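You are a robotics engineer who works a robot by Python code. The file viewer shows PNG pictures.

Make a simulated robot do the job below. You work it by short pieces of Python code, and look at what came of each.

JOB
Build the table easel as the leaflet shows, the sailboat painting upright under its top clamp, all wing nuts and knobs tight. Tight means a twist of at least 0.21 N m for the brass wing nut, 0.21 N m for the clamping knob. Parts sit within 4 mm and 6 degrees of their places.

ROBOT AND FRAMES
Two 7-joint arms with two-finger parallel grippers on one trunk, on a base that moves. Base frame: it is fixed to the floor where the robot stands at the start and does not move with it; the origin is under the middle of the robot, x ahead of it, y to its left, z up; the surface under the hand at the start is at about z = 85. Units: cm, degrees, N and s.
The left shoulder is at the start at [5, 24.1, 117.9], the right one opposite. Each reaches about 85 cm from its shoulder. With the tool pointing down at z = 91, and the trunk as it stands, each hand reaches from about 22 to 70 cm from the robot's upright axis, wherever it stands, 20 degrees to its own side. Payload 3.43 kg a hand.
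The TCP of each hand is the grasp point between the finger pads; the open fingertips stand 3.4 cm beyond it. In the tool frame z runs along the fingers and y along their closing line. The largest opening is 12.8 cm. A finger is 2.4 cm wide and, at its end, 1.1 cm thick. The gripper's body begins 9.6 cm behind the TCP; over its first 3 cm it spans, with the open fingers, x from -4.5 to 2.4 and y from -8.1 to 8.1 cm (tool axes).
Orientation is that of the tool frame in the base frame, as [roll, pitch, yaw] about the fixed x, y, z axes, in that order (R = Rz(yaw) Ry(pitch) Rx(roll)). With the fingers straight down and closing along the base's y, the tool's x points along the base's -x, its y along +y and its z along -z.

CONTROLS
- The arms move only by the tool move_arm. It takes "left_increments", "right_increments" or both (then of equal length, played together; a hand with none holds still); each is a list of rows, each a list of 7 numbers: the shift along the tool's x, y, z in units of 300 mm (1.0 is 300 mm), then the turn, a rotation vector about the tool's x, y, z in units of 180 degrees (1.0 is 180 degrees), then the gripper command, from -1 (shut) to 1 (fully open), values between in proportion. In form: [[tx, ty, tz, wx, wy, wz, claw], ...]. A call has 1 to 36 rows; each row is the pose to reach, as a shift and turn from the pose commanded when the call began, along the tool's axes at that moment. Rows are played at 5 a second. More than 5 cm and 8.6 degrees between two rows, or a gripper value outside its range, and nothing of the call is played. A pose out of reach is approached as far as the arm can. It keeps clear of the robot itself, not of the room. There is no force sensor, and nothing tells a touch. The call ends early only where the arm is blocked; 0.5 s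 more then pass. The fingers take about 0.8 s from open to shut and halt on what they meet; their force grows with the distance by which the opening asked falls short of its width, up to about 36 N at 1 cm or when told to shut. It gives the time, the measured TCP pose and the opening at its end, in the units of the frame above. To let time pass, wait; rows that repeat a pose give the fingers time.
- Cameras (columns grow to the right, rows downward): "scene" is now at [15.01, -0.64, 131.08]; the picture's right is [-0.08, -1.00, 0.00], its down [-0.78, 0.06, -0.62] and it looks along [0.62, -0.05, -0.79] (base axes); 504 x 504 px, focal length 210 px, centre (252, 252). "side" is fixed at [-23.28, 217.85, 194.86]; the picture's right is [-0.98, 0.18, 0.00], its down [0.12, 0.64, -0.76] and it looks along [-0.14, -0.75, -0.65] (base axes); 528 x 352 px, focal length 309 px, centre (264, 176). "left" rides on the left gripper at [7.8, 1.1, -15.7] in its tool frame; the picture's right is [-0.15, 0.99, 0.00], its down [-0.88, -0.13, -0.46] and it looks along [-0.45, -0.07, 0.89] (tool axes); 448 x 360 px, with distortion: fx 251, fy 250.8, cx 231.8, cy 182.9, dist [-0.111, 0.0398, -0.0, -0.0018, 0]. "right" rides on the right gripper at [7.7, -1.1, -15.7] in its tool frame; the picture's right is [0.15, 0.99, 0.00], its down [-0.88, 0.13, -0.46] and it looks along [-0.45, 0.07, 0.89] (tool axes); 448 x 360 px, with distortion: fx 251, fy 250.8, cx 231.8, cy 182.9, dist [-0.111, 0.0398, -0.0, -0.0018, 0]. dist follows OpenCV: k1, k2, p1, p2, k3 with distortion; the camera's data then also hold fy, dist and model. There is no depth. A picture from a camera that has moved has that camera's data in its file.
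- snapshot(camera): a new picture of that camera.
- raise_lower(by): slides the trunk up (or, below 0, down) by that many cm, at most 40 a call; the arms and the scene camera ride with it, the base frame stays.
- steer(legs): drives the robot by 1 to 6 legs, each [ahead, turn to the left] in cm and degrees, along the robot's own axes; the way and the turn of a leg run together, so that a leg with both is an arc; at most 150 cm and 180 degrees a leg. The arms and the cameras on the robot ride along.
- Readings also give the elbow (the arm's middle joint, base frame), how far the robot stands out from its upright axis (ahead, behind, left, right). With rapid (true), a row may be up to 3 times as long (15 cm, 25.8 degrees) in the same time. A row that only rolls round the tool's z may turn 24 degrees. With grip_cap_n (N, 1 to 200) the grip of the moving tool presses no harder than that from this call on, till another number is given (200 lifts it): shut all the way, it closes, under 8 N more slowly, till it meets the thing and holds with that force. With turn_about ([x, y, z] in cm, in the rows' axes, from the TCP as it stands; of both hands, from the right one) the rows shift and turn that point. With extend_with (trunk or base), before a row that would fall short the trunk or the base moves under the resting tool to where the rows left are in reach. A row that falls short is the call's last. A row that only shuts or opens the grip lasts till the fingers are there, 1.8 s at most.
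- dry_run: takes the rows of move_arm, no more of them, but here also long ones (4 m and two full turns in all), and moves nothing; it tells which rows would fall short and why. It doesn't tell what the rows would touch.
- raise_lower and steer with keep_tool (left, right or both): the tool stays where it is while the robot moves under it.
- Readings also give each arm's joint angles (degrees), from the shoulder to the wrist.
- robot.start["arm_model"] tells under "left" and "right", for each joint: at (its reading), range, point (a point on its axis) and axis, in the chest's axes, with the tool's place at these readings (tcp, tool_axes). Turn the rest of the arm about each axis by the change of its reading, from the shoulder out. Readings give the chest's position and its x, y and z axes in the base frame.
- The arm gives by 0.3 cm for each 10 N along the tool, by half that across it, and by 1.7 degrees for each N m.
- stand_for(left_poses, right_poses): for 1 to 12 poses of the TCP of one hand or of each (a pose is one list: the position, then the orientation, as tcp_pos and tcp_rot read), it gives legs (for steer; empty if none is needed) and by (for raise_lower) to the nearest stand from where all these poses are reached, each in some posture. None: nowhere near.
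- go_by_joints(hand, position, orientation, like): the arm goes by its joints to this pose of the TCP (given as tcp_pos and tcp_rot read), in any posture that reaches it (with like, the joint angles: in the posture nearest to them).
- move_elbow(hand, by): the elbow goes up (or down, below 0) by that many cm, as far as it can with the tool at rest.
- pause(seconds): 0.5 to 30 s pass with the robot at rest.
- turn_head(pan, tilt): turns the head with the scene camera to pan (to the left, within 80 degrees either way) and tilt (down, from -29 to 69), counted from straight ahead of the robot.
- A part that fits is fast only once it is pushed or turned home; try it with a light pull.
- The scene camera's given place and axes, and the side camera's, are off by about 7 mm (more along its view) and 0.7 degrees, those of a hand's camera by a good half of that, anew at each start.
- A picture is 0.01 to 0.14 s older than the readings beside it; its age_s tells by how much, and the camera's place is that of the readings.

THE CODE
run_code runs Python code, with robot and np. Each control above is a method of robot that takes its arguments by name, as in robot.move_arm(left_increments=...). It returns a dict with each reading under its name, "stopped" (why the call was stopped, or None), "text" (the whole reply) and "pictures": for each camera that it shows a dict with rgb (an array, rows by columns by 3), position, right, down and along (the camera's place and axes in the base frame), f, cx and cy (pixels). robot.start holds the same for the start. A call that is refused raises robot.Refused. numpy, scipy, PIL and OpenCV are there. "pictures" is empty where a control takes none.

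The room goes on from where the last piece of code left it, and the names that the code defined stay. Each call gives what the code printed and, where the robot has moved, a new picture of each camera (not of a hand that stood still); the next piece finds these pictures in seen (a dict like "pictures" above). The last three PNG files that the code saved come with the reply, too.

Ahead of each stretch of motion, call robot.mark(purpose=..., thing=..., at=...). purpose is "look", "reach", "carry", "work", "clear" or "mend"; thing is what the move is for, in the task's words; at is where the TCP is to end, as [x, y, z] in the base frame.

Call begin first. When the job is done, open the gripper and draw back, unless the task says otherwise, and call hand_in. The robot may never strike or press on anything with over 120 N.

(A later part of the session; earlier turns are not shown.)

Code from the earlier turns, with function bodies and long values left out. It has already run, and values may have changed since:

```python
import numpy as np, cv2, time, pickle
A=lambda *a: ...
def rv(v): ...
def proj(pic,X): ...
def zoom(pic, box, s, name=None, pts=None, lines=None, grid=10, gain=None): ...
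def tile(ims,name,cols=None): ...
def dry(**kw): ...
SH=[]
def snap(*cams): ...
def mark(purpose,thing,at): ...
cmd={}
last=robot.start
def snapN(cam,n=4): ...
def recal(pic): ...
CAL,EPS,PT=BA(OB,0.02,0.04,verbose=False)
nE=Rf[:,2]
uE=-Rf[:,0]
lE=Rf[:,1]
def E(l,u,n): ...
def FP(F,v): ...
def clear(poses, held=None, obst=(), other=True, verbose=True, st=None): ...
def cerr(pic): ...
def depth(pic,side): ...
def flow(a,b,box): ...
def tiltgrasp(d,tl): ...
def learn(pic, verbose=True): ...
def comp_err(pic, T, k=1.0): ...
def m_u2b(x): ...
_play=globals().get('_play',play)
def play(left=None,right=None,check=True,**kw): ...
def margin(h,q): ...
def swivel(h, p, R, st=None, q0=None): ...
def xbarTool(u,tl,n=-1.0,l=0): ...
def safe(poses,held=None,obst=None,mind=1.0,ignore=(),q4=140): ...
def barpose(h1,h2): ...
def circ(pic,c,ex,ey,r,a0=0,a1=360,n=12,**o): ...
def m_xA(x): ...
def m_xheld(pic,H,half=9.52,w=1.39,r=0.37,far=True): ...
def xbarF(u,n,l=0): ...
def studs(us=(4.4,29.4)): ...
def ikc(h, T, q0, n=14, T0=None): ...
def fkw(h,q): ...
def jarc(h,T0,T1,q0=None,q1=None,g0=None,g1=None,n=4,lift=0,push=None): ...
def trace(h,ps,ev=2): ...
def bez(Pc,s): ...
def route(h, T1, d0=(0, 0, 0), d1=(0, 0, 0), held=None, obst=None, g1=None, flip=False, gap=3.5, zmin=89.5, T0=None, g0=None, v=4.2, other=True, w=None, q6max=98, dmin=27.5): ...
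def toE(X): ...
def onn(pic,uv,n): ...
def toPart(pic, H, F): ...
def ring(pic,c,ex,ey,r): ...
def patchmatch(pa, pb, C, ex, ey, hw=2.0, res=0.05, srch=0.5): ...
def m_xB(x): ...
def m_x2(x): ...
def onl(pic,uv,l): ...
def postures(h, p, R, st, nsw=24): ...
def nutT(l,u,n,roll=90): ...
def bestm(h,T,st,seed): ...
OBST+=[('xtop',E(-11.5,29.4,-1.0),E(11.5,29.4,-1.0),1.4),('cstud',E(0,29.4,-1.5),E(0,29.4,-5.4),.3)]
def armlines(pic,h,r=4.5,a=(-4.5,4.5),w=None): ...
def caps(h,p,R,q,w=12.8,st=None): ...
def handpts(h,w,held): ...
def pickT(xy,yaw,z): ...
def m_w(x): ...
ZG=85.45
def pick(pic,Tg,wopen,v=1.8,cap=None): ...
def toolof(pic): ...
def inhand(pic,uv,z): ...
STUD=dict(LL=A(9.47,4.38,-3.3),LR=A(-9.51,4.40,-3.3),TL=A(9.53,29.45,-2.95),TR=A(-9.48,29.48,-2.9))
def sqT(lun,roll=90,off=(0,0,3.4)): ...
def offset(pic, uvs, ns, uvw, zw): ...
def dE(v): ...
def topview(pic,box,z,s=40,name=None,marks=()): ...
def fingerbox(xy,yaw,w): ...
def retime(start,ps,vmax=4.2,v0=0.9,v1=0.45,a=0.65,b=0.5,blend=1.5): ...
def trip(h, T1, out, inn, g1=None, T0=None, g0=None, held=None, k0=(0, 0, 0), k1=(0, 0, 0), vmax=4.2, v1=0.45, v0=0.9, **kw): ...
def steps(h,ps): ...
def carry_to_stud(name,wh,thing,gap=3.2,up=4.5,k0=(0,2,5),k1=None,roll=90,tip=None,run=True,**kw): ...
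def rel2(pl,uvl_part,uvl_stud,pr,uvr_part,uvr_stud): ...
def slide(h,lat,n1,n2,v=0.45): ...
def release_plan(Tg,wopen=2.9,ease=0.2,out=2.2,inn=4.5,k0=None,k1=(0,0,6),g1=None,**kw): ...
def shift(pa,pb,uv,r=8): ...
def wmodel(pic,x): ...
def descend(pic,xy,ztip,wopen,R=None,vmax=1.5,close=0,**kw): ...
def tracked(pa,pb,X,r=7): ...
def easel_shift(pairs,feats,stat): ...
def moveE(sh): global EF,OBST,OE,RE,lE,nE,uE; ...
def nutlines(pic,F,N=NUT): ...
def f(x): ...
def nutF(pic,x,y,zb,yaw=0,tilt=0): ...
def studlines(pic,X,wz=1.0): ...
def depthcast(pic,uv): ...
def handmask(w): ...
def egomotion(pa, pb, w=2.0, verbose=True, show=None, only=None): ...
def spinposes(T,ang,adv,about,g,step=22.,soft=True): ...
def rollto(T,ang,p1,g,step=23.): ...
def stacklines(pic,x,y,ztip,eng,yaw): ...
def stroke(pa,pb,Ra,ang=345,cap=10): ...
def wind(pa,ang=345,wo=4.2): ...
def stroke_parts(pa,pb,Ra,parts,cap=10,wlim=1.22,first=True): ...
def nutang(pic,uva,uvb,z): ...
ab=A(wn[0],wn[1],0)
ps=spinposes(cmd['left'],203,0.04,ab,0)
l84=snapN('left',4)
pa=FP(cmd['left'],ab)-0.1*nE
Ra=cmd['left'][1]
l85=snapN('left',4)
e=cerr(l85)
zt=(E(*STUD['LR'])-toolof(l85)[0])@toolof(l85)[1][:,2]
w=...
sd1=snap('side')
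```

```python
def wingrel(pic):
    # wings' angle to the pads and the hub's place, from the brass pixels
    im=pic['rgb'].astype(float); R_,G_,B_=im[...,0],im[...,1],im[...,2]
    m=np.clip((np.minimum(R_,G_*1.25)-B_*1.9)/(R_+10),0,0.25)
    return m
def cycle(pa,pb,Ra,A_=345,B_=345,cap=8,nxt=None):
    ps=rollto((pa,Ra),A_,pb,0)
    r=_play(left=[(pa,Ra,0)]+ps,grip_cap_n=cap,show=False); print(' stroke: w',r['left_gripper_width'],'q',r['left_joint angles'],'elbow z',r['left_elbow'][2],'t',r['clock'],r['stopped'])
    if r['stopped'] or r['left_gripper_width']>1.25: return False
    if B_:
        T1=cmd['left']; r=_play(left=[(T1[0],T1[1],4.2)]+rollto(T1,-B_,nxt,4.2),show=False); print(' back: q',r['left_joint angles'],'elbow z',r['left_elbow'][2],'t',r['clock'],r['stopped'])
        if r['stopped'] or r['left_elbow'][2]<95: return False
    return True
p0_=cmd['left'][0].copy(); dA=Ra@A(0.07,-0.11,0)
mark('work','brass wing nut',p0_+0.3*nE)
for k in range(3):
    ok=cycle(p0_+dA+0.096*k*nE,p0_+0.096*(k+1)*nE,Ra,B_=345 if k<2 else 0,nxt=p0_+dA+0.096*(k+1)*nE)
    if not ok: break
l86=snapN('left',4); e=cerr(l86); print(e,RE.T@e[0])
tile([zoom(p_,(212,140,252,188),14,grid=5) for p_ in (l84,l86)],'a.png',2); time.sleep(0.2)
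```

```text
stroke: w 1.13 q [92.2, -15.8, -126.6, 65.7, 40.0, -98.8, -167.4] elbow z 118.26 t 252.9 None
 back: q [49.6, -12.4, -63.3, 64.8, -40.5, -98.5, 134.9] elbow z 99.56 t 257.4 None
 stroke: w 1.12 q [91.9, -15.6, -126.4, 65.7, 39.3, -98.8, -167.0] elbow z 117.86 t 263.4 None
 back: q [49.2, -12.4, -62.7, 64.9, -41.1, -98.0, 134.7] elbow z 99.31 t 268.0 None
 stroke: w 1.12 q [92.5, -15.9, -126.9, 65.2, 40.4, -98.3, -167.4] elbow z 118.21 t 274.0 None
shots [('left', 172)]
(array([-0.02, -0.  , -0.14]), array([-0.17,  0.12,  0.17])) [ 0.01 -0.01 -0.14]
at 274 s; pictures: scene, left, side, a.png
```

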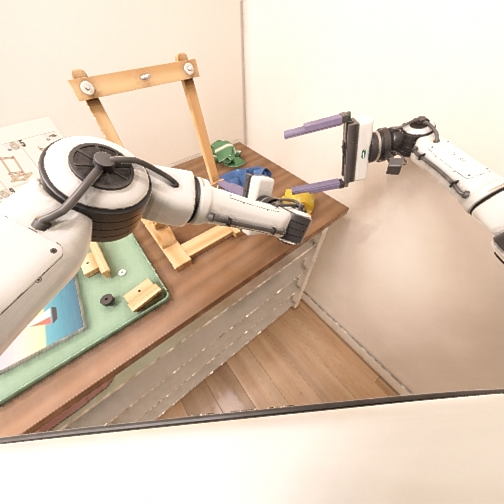

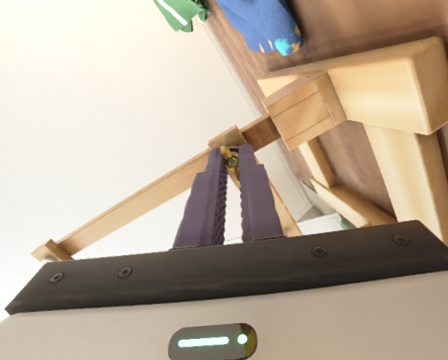

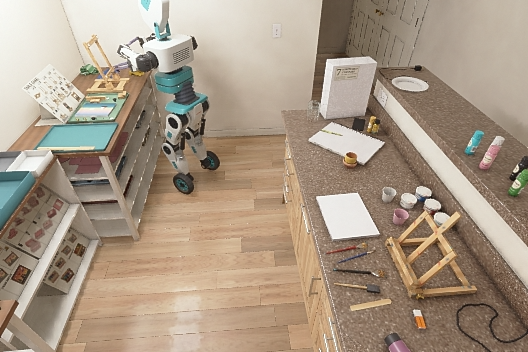

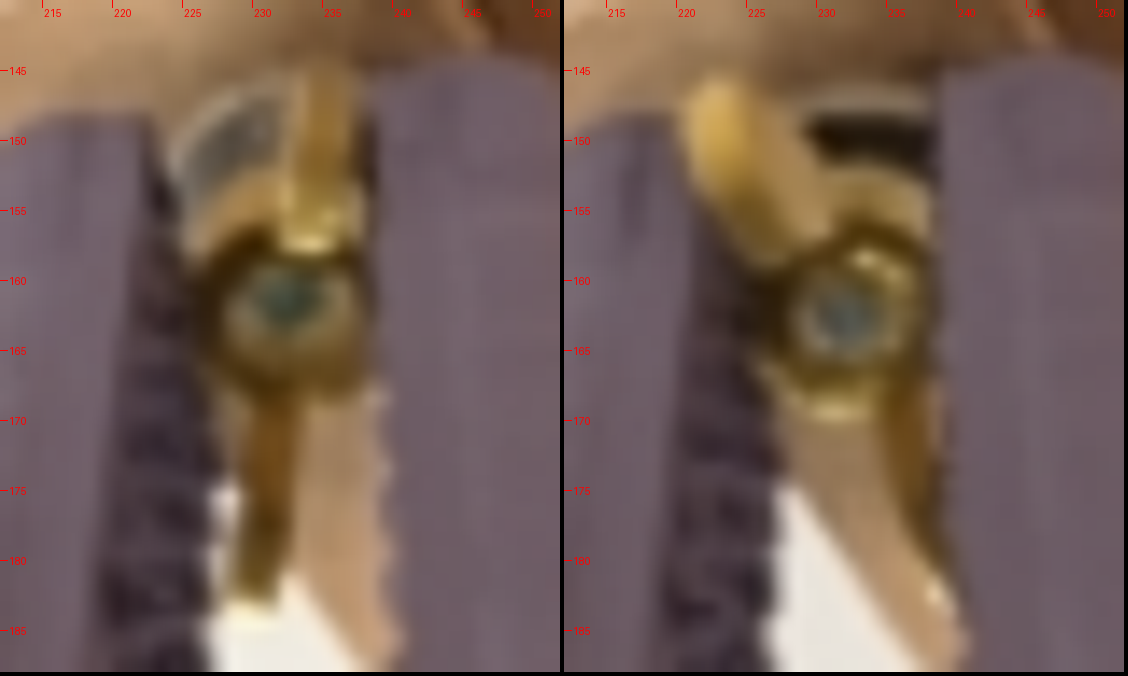

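```python
def wingrel(pic,zb=3.55):
    im=cv2.resize(pic['rgb'][138:192,210:256].astype(np.float32),None,fx=4,fy=4,interpolation=cv2.INTER_CUBIC)
    m=np.clip((0.50-im[...,2]/(im[...,0]+1))/0.15,0,1)*(im[...,0]>45); best=[]
    S3=[(s*x,0,z) for s in(-1,1) for x,z in((0.9,1.0),(1.1,1.2),(1.3,1.3),(1.0,1.6),(1.3,1.6),(1.5,1.25))]
    for a in np.arange(-45,30,2.):
        F=nutF(pic,0,-0.055,zb,a); uv=proj(pic,np.array([FP(F,q_) for q_ in S3])); sc=[]
        for du in(-1,0,1):
            for dv in(-1.5,0,1.5):
                Q=((uv+A(du,dv)-A(210,138))*4).astype(np.float32)
                sc.append(sum(cv2.remap(m,Q[None,:,0]+o,Q[None,:,1],cv2.INTER_LINEAR).mean() for o in(-6,0,6))/3)
        best.append(max(sc))
    best=np.array(best); w=np.clip(best-best.max()*0.85,0,None)
    return round(float((np.arange(-45,30,2.)*w).sum()/w.sum()),1),round(float(best.max()),2)
for nm in 'l63 l67 l68 l69 l70 l71 l76 l77 l78 l79 l80 l83 l84 l85 l86'.split(): print(nm,wingrel(globals()[nm]))
```

```text
l63 (5.3, 0.33)
l67 (0.1, 0.65)
l68 (-16.1, 0.53)
l69 (-32.4, 0.73)
l70 (-18.6, 0.63)
l71 (-21.6, 0.53)
l76 (-18.1, 0.86)
l77 (-15.9, 0.62)
l78 (-22.5, 0.68)
l79 (-27.8, 0.91)
l80 (14.3, 0.49)
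l83 (16.7, 0.51)
l84 (17.6, 0.64)
l85 (1.7, 0.32)
l86 (-18.1, 0.54)
at 274 s; pictures: none, as the robot has not moved
```

```python
def finish(rel0,room,cap=7,about=A(0,0,0),close=True,wlim=1.27):
    # turn on in pieces; returns (tight, turned)
    rel_=rel0; done=0; slip=False
    while done<room-1:
        seg=min(room-done,max(9,rel_+18+(9 if slip else 24)))
        T=cmd['left']; ps=spinposes(T,seg,0.1*seg/360,about,0,step=23,soft=False)
        r=_play(left=([(T[0],T[1],0)] if close and done==0 else [])+ps,grip_cap_n=cap,show=False); done+=seg
        pic=robot.snapshot(camera='left')['pictures']['left']; pic=dict(pic,cam='left',id=-1,raw={k:np.array(pic[k]) for k in('position','right','down','along')},read=r); recal(pic)
        a,sc=wingrel(pic); wd=r['left_gripper_width']; print('  turned %.0f w %.2f rel %.0f (%.2f) t %.1f'%(done,wd,a,sc,r['clock']),r['stopped'])
        if r['stopped'] or wd>wlim: return True,done
        if a<rel_-8: slip=True
        rel_=max(-18,min(rel_,a+2))
    return False,done
def springback(wo=4.2):
    a=snapN('left',3); p,R=cmd['left']; _play(left=[(p,R,wo)],show=False); b=snapN('left',3); x=egomotion(a,b,wo); print('twist about %.2f N m'%(x[5]/1.7)); return a,b
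T1=cmd['left']; pa=T1[0]+0.1*uE
mark('work','brass wing nut',pa); _play(left=[(T1[0],T1[1],4.2)]+rollto(T1,-212,pa,4.2))
l87=snapN('left',4); print(wingrel(l87))
zt=(E(*STUD['LR'])-toolof(l87)[0])@toolof(l87)[1][:,2]; print(zt)
tile([zoom(l87,(212,140,252,188),14,grid=5,lines=stacklines(l87,0,-0.055,zt,0.85,14)),zoom(l87,(212,140,252,188),14,grid=5)],'a.png',2); time.sleep(0.2)
```

```text
t 277.2 stopped None base [-2.79, -14.76, -40.1] chest z 118.51
  left [ 47.04 -52.4   97.76] [102.3, 9.1, 86.0] w 4.2 q [64.8, -7.8, -86.1, 65.0, -11.9, -105.5, 17.0] err(tool) [ 0.19 -0.11  0.11] [ 0.12  0.1  -0.31]
shots [('left', 173)]
(12.5, 0.42)
2.708658775393937
at 277 s; pictures: scene, left, side, a.png
```

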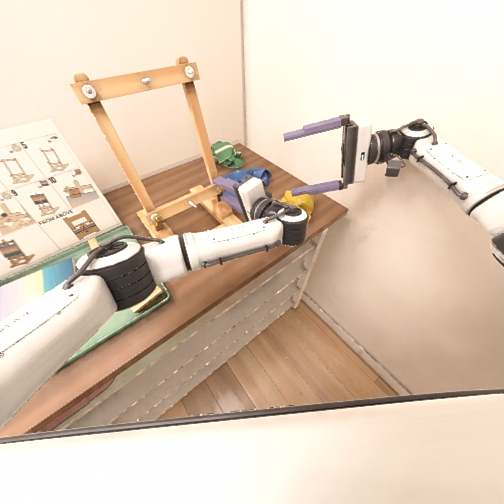

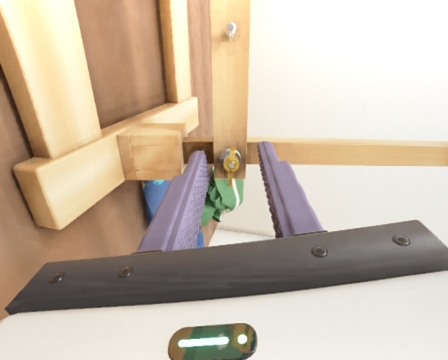

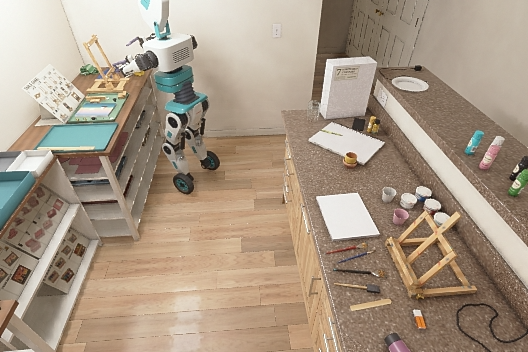

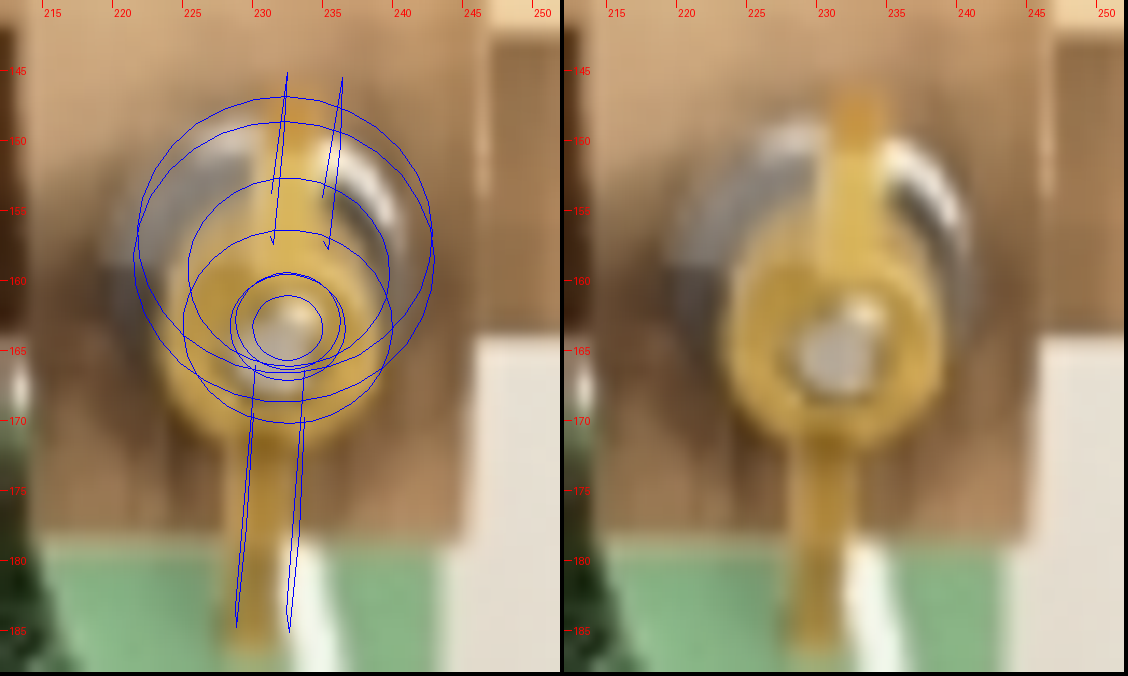

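```python
p,R=cmd['left']; p2=p+R@A(-0.10,-0.07,0); mark('work','brass wing nut',p2)
_play(left=[(p2,R,3.0),(p2,R,0)],grip_cap_n=7,show=False)
tight,done=finish(13,212,close=False); print(tight,done)
l88=snapN('left',3); e=cerr(l88); print(e)
zoom(l88,(205,135,260,190),12,'a.png',grid=5); time.sleep(0.2)
```

```text
turned 55 w 1.14 rel 12 (0.42) t 281.3 None
  turned 110 w 1.14 rel 9 (0.88) t 282.3 None
  turned 163 w 1.18 rel 10 (0.71) t 283.8 None
  turned 212 w 1.13 rel -18 (0.54) t 285.3 None
False 212.0
shots [('left', 174)]
(array([ 0.12,  0.04, -0.16]), array([-0.3 ,  0.08,  0.01]))
at 285 s; pictures: scene, left, side, a.png
```

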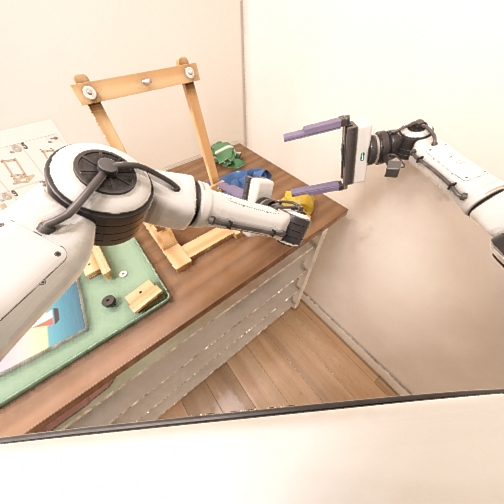

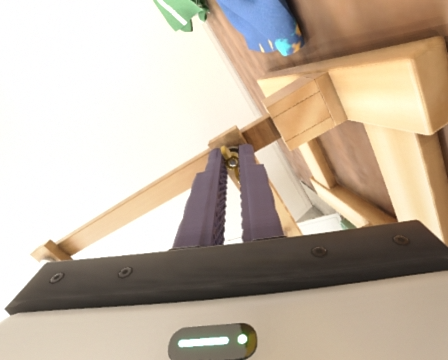

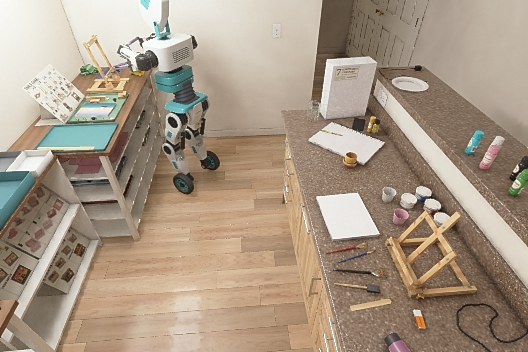

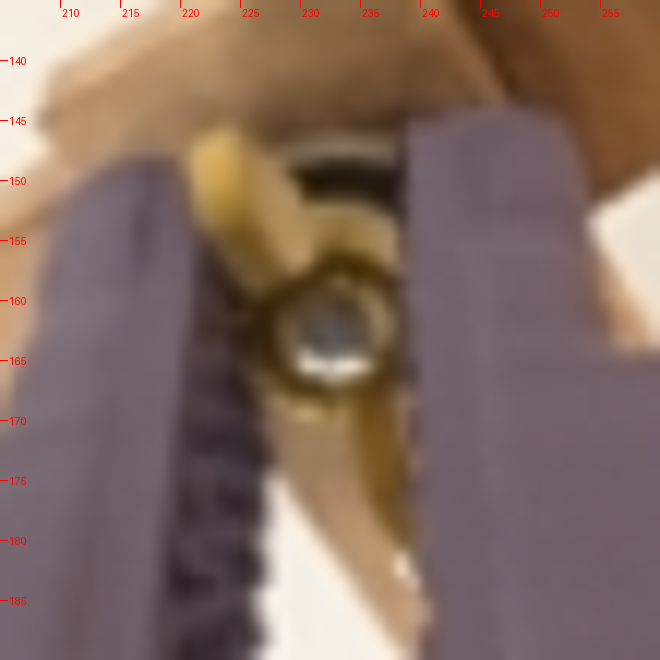

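```python
print(last['left_joint angles'],last["left joints allow a turn about the tool's z of"])
for a in(5,8,12): print(a,dry(left=spinposes(cmd['left'],a,0,A(0,0,0),0,step=3,soft=False))[:200])
```

```text
[91.2, -15.8, -126.6, 64.4, 39.4, -98.2, -167.3] [0.0, -360.0]
5 every row is in reach
8 every row is in reach
12 left hand would fall short: row 4 (row 4: the arm would meet the robot's body; short by 0.0 cm and 4.0 degrees; another posture of the arm reaches the last pose; with extend_with the robot looks for a
at 285 s; pictures: scene, side
```

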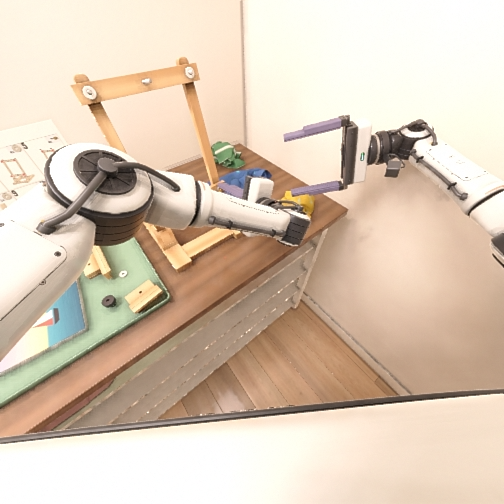

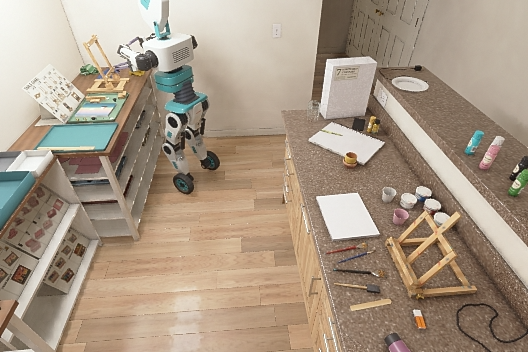

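```python
T1=cmd['left']; pa=T1[0]+0.02*uE
mark('work','brass wing nut',pa); _play(left=[(T1[0],T1[1],4.2)]+rollto(T1,-184,pa,4.2))
l89=snapN('left',3); print(wingrel(l89))
zt=(E(*STUD['LR'])-toolof(l89)[0])@toolof(l89)[1][:,2]; print(zt)
tile([zoom(l89,(212,140,252,188),14,grid=5,lines=stacklines(l89,0,-0.055,zt,0.9,-14)),zoom(l89,(212,140,252,188),14,grid=5)],'a.png',2); time.sleep(0.2)
```

```text
t 288.4 stopped None base [-2.8, -14.76, -40.1] chest z 118.09
  left [ 46.8  -52.52  97.84] [102.4, -18.2, 80.1] w 4.22 q [70.0, -8.1, -93.0, 64.9, -3.1, -106.3, -6.3] err(tool) [ 0.1  -0.11 -0.19] [-0.2   0.16 -0.4 ]
shots [('left', 175)]
(-14.7, 0.71)
2.7592284221067818
at 288 s; pictures: scene, left, side, a.png
```

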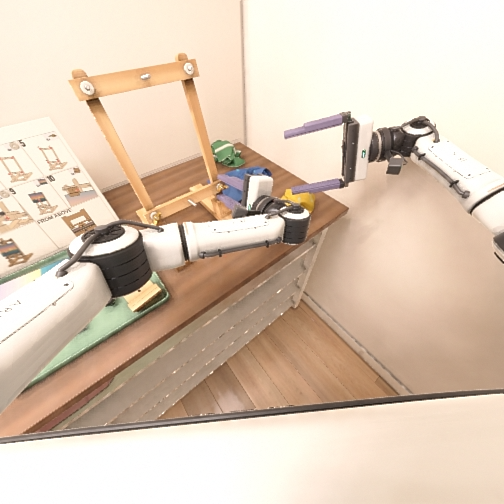

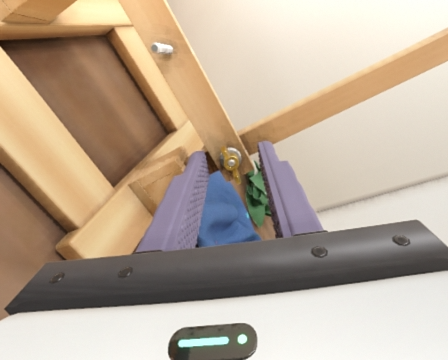

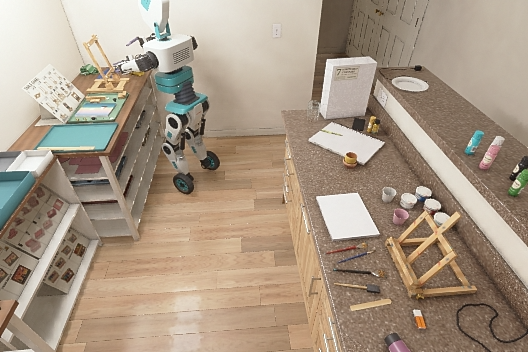

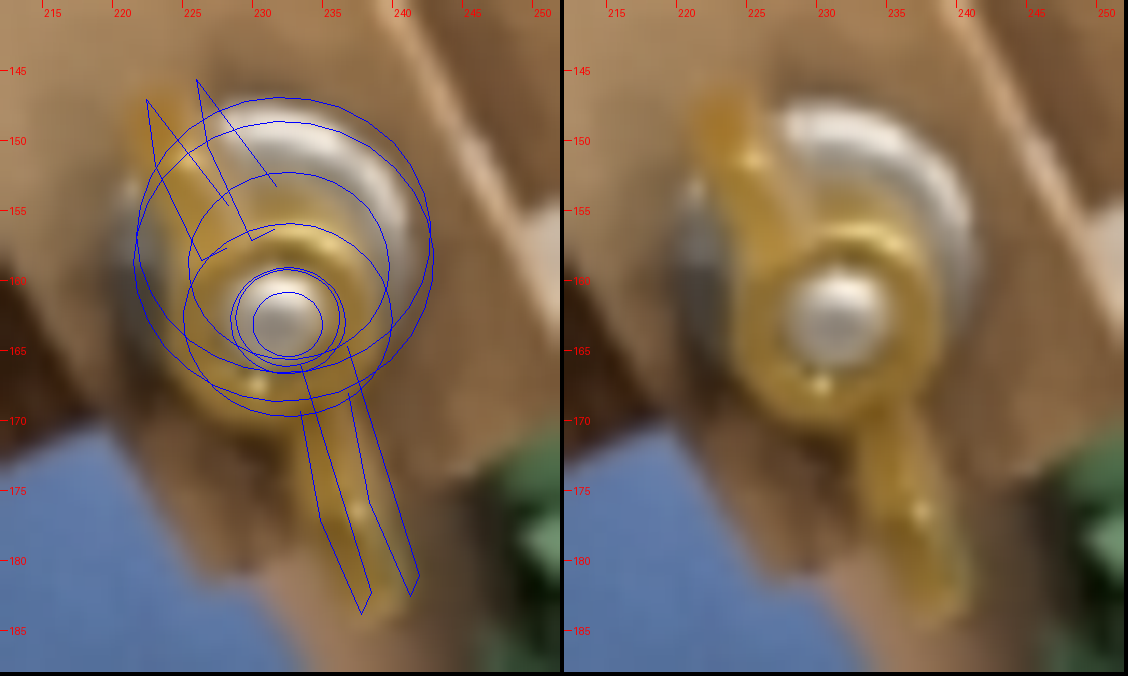

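```python
p,R=cmd['left']; p2=p+R@A(-0.02,-0.07,0); mark('work','brass wing nut',p2)
_play(left=[(p2,R,3.0),(p2,R,0)],grip_cap_n=7,show=False)
tight,done=finish(-14,184,close=False); print(tight,done)
l90=snapN('left',3); e=cerr(l90); print(e)
zoom(l90,(205,135,260,190),12,'a.png',grid=5); time.sleep(0.2)
```

```text
turned 28 w 1.10 rel -16 (0.34) t 292.0 None
  turned 56 w 1.13 rel 1 (0.55) t 293.0 None
  turned 83 w 1.36 rel -14 (0.67) t 294.1 None
True 83.4
shots [('left', 176)]
(array([ 0.07, -0.1 ,  0.01]), array([-0.22, -0.06, -0.27]))
at 294 s; pictures: scene, left, side, a.png
```

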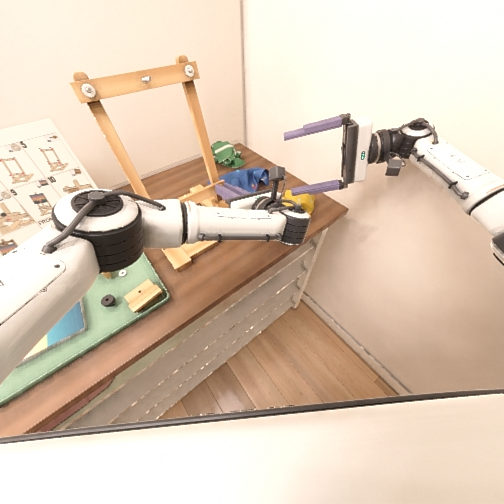

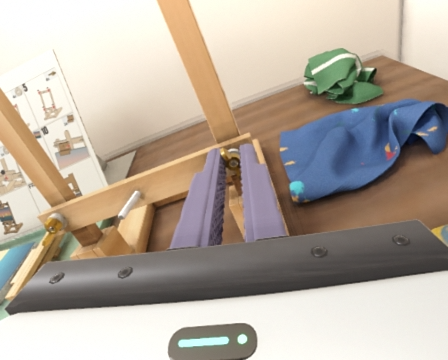

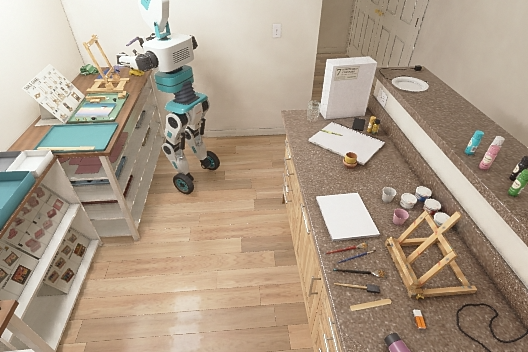

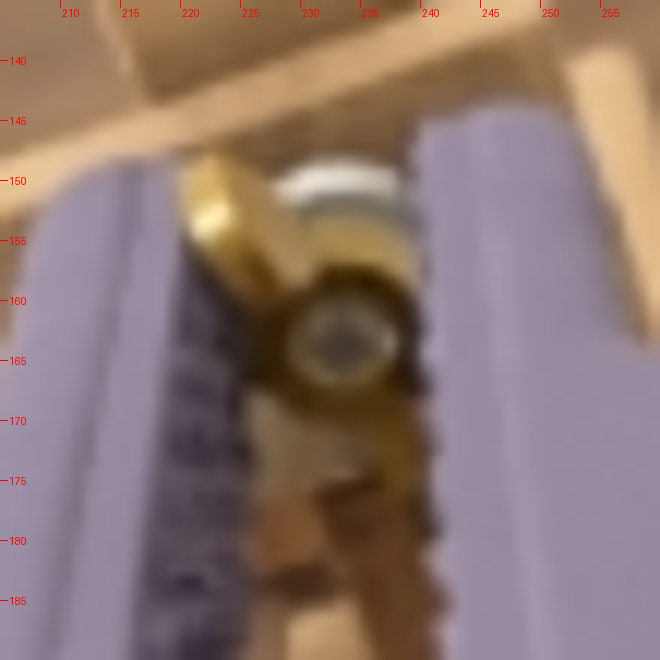

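```python
p,R=cmd['left']; mark('work','brass wing nut',p)
r=_play(left=[(p,R@rv([0,0,a]),0) for a in (4,8)],grip_cap_n=10)
if r['left_gripper_width']<1.27:
    p,R=cmd['left']; r=_play(left=[(p,R@rv([0,0,a]),0) for a in (5,10)],grip_cap_n=10)
if r['left_gripper_width']>=1.27:
    mark('clear','brass wing nut',p); l91,l92=springback(); print(wingrel(l92))
    tile([zoom(p_,(205,135,260,190),12,grid=5) for p_ in (l91,l92)],'b.png',2); time.sleep(0.2)
```

```text
t 295.1 stopped None base [-2.79, -14.76, -40.1] chest z 118.47
  left [ 46.94 -52.63  97.84] [-122.3, -67.6, -65.9] w 1.62 q [81.2, -10.3, -110.1, 64.7, 18.6, -104.3, -84.4] err(tool) [ 0.02 -0.05 -0.06] [-0.05  0.3  -1.15]
shots [('left', 177)]
shots [('left', 178)]
ego [-0.15  0.03  0.05  0.   -0.54  1.05] sd [0.01 0.01 0.01 0.02 0.02 0.01] n 131 med 0.08 readings [-0.1  -0.18  0.06  0.1  -0.47  1.  ]
twist about 0.62 N m
(-23.0, 0.83)
at 296 s; pictures: scene, left, side, b.png
```

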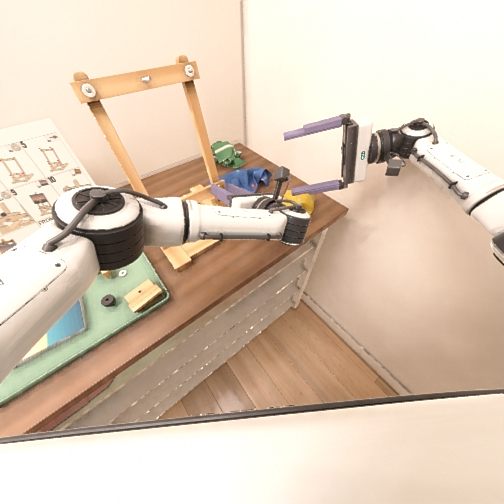

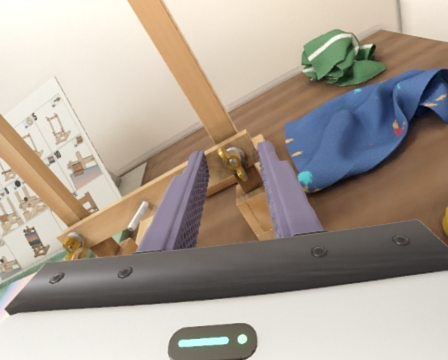

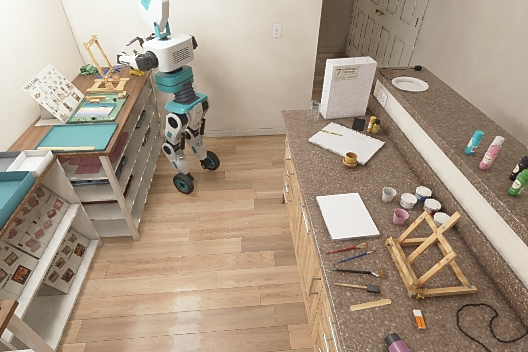

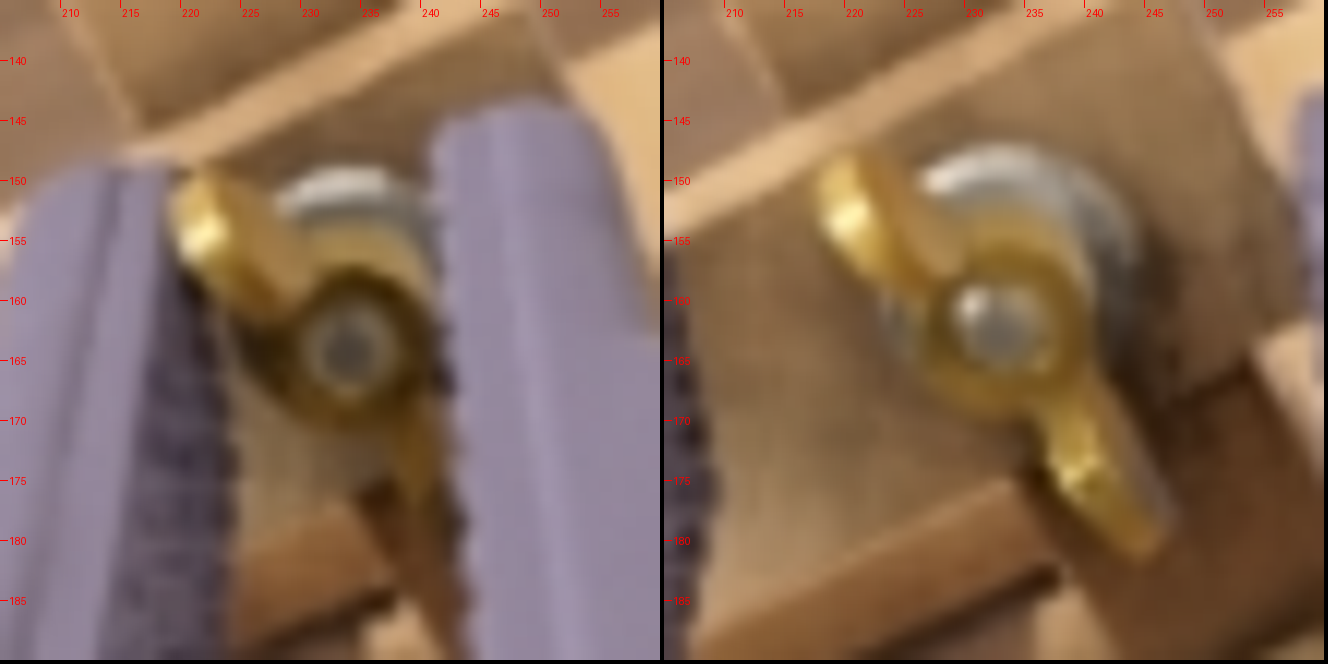

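```python
OBST.append(('nutLR',E(-9.5,4.45,-3.0),E(-9.5,4.45,-3.2),1.7))
cands=[(np.linalg.norm(p_['position']-A(64,10.5,86)),p_) for p_ in SH if p_['cam'] in('left','right') and 10<proj(p_,A(64,10.5,86))[0]<438 and 10<proj(p_,A(64,10.5,86))[1]<230 and (A(64,10.5,86)-p_['position'])@p_['along']>0]
cands.sort(key=lambda c:c[0]); print([(round(d),p_['id'],p_['position'].round(0)) for d,p_ in cands[:8]])
tile([topview(p_,(52,4,72,16),86.5,35) for d,p_ in cands[:4]],'a.png',4); time.sleep(0.2)
```

```text
[(23, 15, array([ 61.,  21., 106.])), (23, 16, array([ 61.,  21., 106.])), (27, 53, array([ 53.,  29., 103.])), (30, 13, array([ 58.,  21., 114.])), (32, 51, array([ 52.,  30., 109.])), (36, 17, array([ 53.,  17., 120.])), (39, 4, array([ 49.,  10., 122.])), (41, 41, array([ 38.,   5., 117.]))]
at 296 s; pictures: a.png
```

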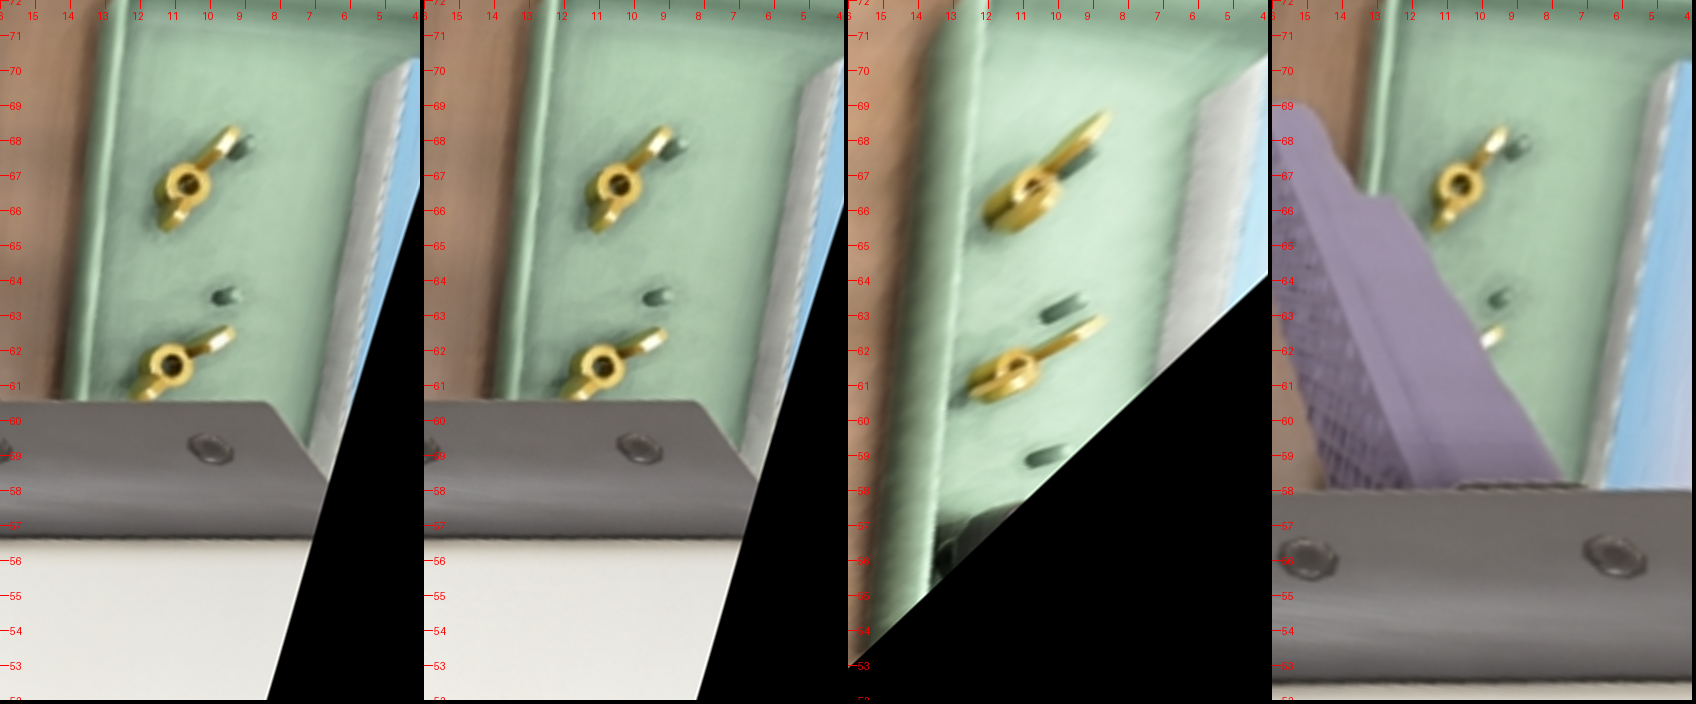

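```python
for i in range(6): print(PT['bump%d'%i])
pa_,pb_=SH[15],SH[13]
def ringm(X,r_): return [A(X)+r_*A(np.cos(t),np.sin(t),0) for t in np.linspace(0,2*np.pi,12)]
def nutmarks(c,yaw,z): return [[A(c[0],c[1],0)+rv([0,0,yaw])@A(s*1.5,0,0) for s in(-1,1)]]
mk=fingerbox(PT['nA'],-70,2.0)+fingerbox(PT['nB'],-53,2.0)
ims=[topview(pa_,(56,6,72,16),85.6,45,marks=mk),topview(pa_,(56,6,72,16),86.7,45,marks=mk),topview(SH[53],(56,6,72,16),86.7,45,marks=mk),
     topview(pa_,(56,6,72,16),87.2,45,marks=nutmarks(PT['nA'],-55,0)+nutmarks(PT['nB'],-38,0))]
tile(ims,'a.png',4); time.sleep(0.2)
```

```text
[46.01 10.9  85.43]
[50.49 10.44 85.36]
[54.98 10.   85.11]
[59.41  9.57 85.17]
[63.96  9.11 84.89]
[68.54  8.65 84.73]
at 296 s; pictures: a.png
```

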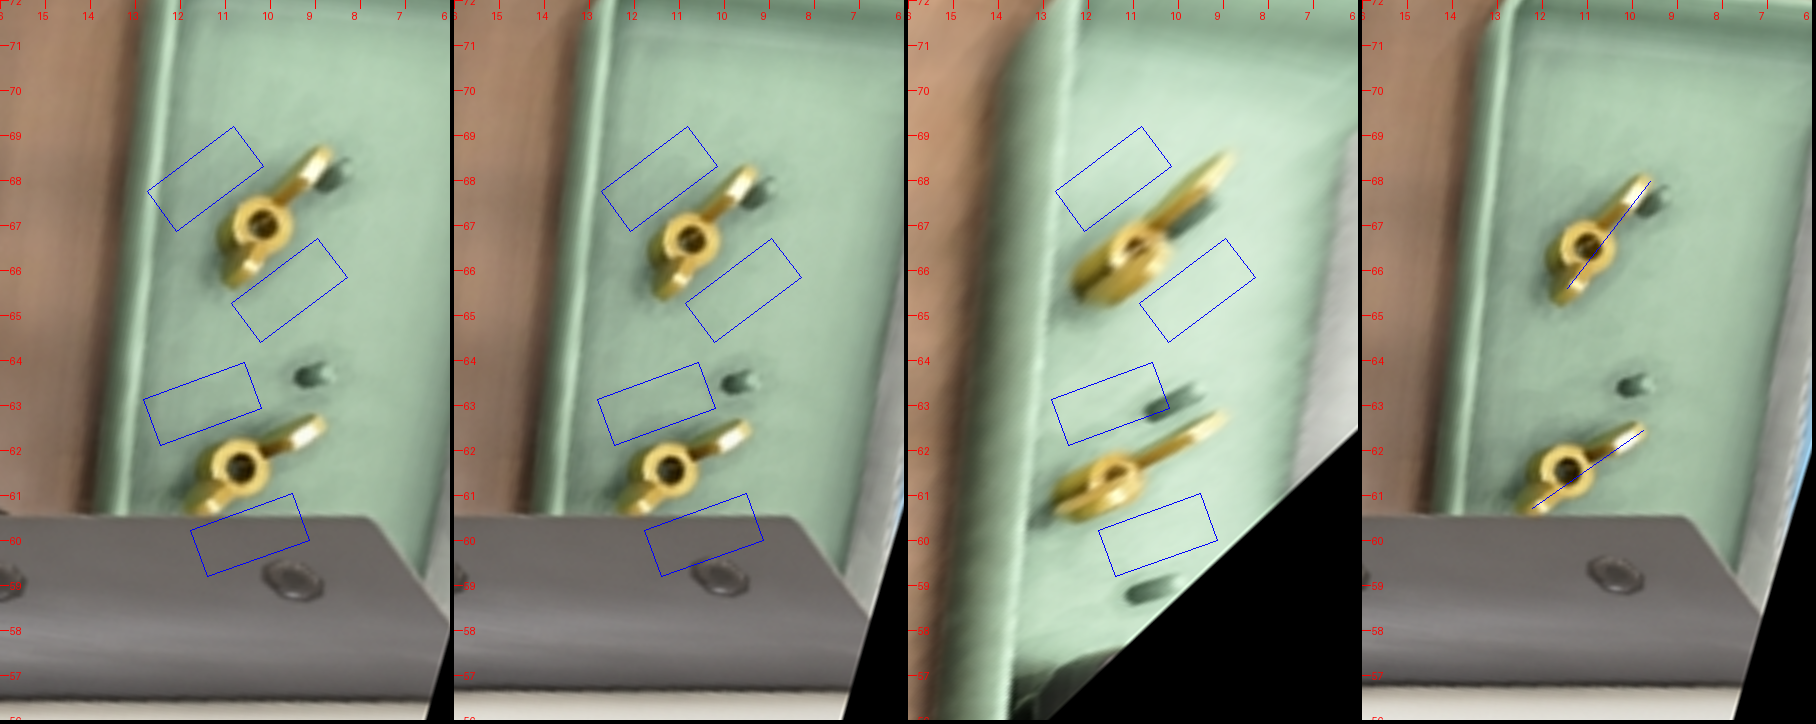

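```python
Tg=pickT(PT['nA'][:2],-70,ZG+0.25); Th=(Tg[0]+A(0,0,3.2),Tg[1])
ps=trip('left',Th,-3.0*nE,(0,0,1.0),g1=2.6,k0=-3*nE+5*lE+3*uE,k1=(-2,-2,6),q6max=100,dmin=29,v1=0.8,zmin=91)
print(len(ps),steps('left',ps)); trace('left',ps,2); w=clear({'left':ps},None,OBST); print(dry(left=ps))
```

```text
route cost 18.9 [-11.  -8.   7.  -1.  -1.   1. -11.  -8.  -0.  -3.  -2.  -0.]
25 (np.float64(4.081557896079989), np.float64(7.62790552561596))
   0 [ 46. -53.  98.] 0.01 [  81.  -11. -110.   65.   19. -106.  -85.] [ 35. -24. 113.]
   2 [ 44. -51.  99.] 0.0 [  83.   -9. -108.   74.   21. -112.  -84.] [ 35. -24. 114.]
   4 [ 42. -45. 102.] 0.0 [  98.   -4. -112.   92.   48. -113.  -61.] [ 38. -22. 122.]
   6 [ 43. -39. 103.] 0.0 [ 103.    6. -109.  103.   59. -113.  -46.] [ 41. -18. 125.]
   8 [ 44. -33. 103.] 0.0 [ 105.   17. -105.  112.   66. -113.  -34.] [ 44. -13. 126.]
   10 [ 46. -27. 103.] 0.0 [ 105.   30. -102.  120.   71. -112.  -26.] [ 46.  -6. 125.]
   12 [ 48. -21. 103.] 0.0 [ 105.   45. -100.  125.   74. -111.  -20.] [ 47.   2. 124.]
   14 [ 50. -15. 102.] 0.0 [ 105.   60.  -98.  126.   77. -108.  -19.] [ 46.  10. 123.]
   16 [ 53.  -8. 101.] 0.0 [ 105.   75.  -98.  124.   78. -104.  -21.] [ 43.  17. 121.]
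   18 [55. -2. 99.] 0.0 [ 105.   87.  -98.  117.   81. -100.  -25.] [ 39.  22. 119.]
   20 [58.  5. 98.] 0.01 [104.  95. -98. 106.  84. -96. -30.] [ 36.  25. 118.]
   22 [61. 10. 94.] 0.01 [ 102.   97. -101.   92.   88.  -91.  -36.] [ 35.  26. 118.]
   24 [62. 11. 92.] 0.01 [ 100.   97. -104.   90.   89.  -87.  -37.] [ 35.  26. 118.]
rows 25 ik {'left': 0.02} closest [((0.0, 0), ('left', 'finger', 'nutLR')), ((0.8, 0), ('left', 'finger', 'xlow')), ((1.4, 0), ('left', 'finger', 'stud')), ((2.4, 0), ('left', 'finger', 'uprR')), ((3.3, 3), ('left', 'finger', 'cstud')), ((3.4, 24), ('left', 'finger', 'table'))]
   left q end [ 100.   97. -104.   90.   89.  -87.  -37.] min [  81.  -12. -113.   65.   19. -113.  -85.] max [105.  97. -98. 126.  89. -87. -19.]
every row is in reach
at 296 s; pictures: scene, side
```

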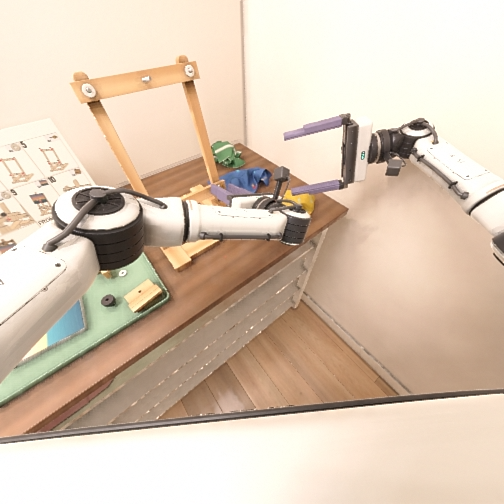

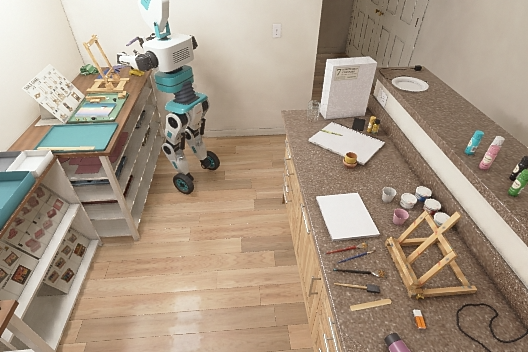

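```python
ps=trip('left',Th,-3.0*nE,(0,0,1.0),g1=2.6,k0=-3*nE+5*lE+3*uE,k1=(-2,-2,6),q6max=92,dmin=29,v1=0.8,zmin=91)
print(len(ps),steps('left',ps)); trace('left',ps,4)
safe({'left':ps[3:]},None,None,1.5,ignore=('table',))
mark('reach','brass wing nut',Tg[0]); play(left=ps)
l93=snapN('left',4); learn(l93)
FA=(A(*PT['nA'][:2],ZG),rv([0,0,-55])); FB=(A(*PT['nB'][:2],ZG),rv([0,0,-38]))
tile([zoom(l93,(170,100,320,220),6,lines=nutlines(l93,FA)+nutlines(l93,FB)),topview(l93,(56,6,72,16),85.9,45,marks=fingerbox(toolof(l93)[0],-70,2.0))],'b.png',2); time.sleep(0.2)
```

```text
route cost 33.8 [-10. -13.   7.  -1.  -2.   0. -17. -11.  -1.  -6.  -3.  -2.]
26 (np.float64(4.1373303902349825), np.float64(7.594762883137208))
   0 [ 46. -53.  98.] 0.01 [  81.  -11. -110.   65.   19. -106.  -85.] [ 35. -24. 113.]
   4 [ 43. -46. 102.] 0.0 [  94.   -1. -106.   91.   40. -113.  -67.] [ 39. -21. 120.]
   8 [ 44. -36. 103.] 0.0 [  97.   20.  -95.  112.   57. -113.  -45.] [ 45. -12. 122.]
   12 [ 47. -24. 103.] 0.0 [  93.   46.  -85.  125.   67. -111.  -29.] [ 48.   2. 120.]
   16 [ 52. -11. 101.] 0.0 [  89.   74.  -79.  126.   75. -103.  -25.] [ 43.  16. 119.]
   20 [58.  2. 98.] 0.01 [ 86.  94. -80. 111.  84. -94. -30.] [ 37.  25. 119.]
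   24 [62. 11. 93.] 0.0 [ 82.  97. -86.  90.  91. -86. -37.] [ 35.  26. 119.]
   25 [62. 11. 92.] 0.01 [ 81.  97. -87.  90.  91. -84. -37.] [ 35.  25. 119.]
rows 23 ik {'left': 0.01} closest [((2.9, 0), ('left', 'finger', 'nutLR')), ((3.2, 1), ('left', 'finger', 'cstud')), ((3.4, 22), ('left', 'finger', 'table')), ((3.6, 7), ('left', 'finger', 'nutLL')), ((4.1, 0), ('left', 'finger', 'stud')), ((4.9, 0), ('left', 'finger', 'xlow'))]
   left q end [ 81.  97. -87.  90.  91. -84. -37.] min [  81.   -5. -107.   84.   32. -113.  -75.] max [ 97.  97. -79. 128.  91. -84. -25.]
t 302.4 stopped None base [-2.79, -14.76, -40.1] chest z 118.1
  left [61.29 11.04 92.25] [-180.0, 0.1, 110.1] w 2.76 q [99.9, 97.4, -102.5, 90.2, 88.9, -87.4, -37.1] err(tool) [ 0.16 -0.23  0.05] [-0.  -0.1 -0.1]
shots [('left', 179)]
learn [-0.03  0.01  0.    0.01  0.01  0.02] err now [-0.12  0.01  0.02] [ 0.11  0.03 -0.03]
at 302 s; pictures: scene, left, side, b.png
```

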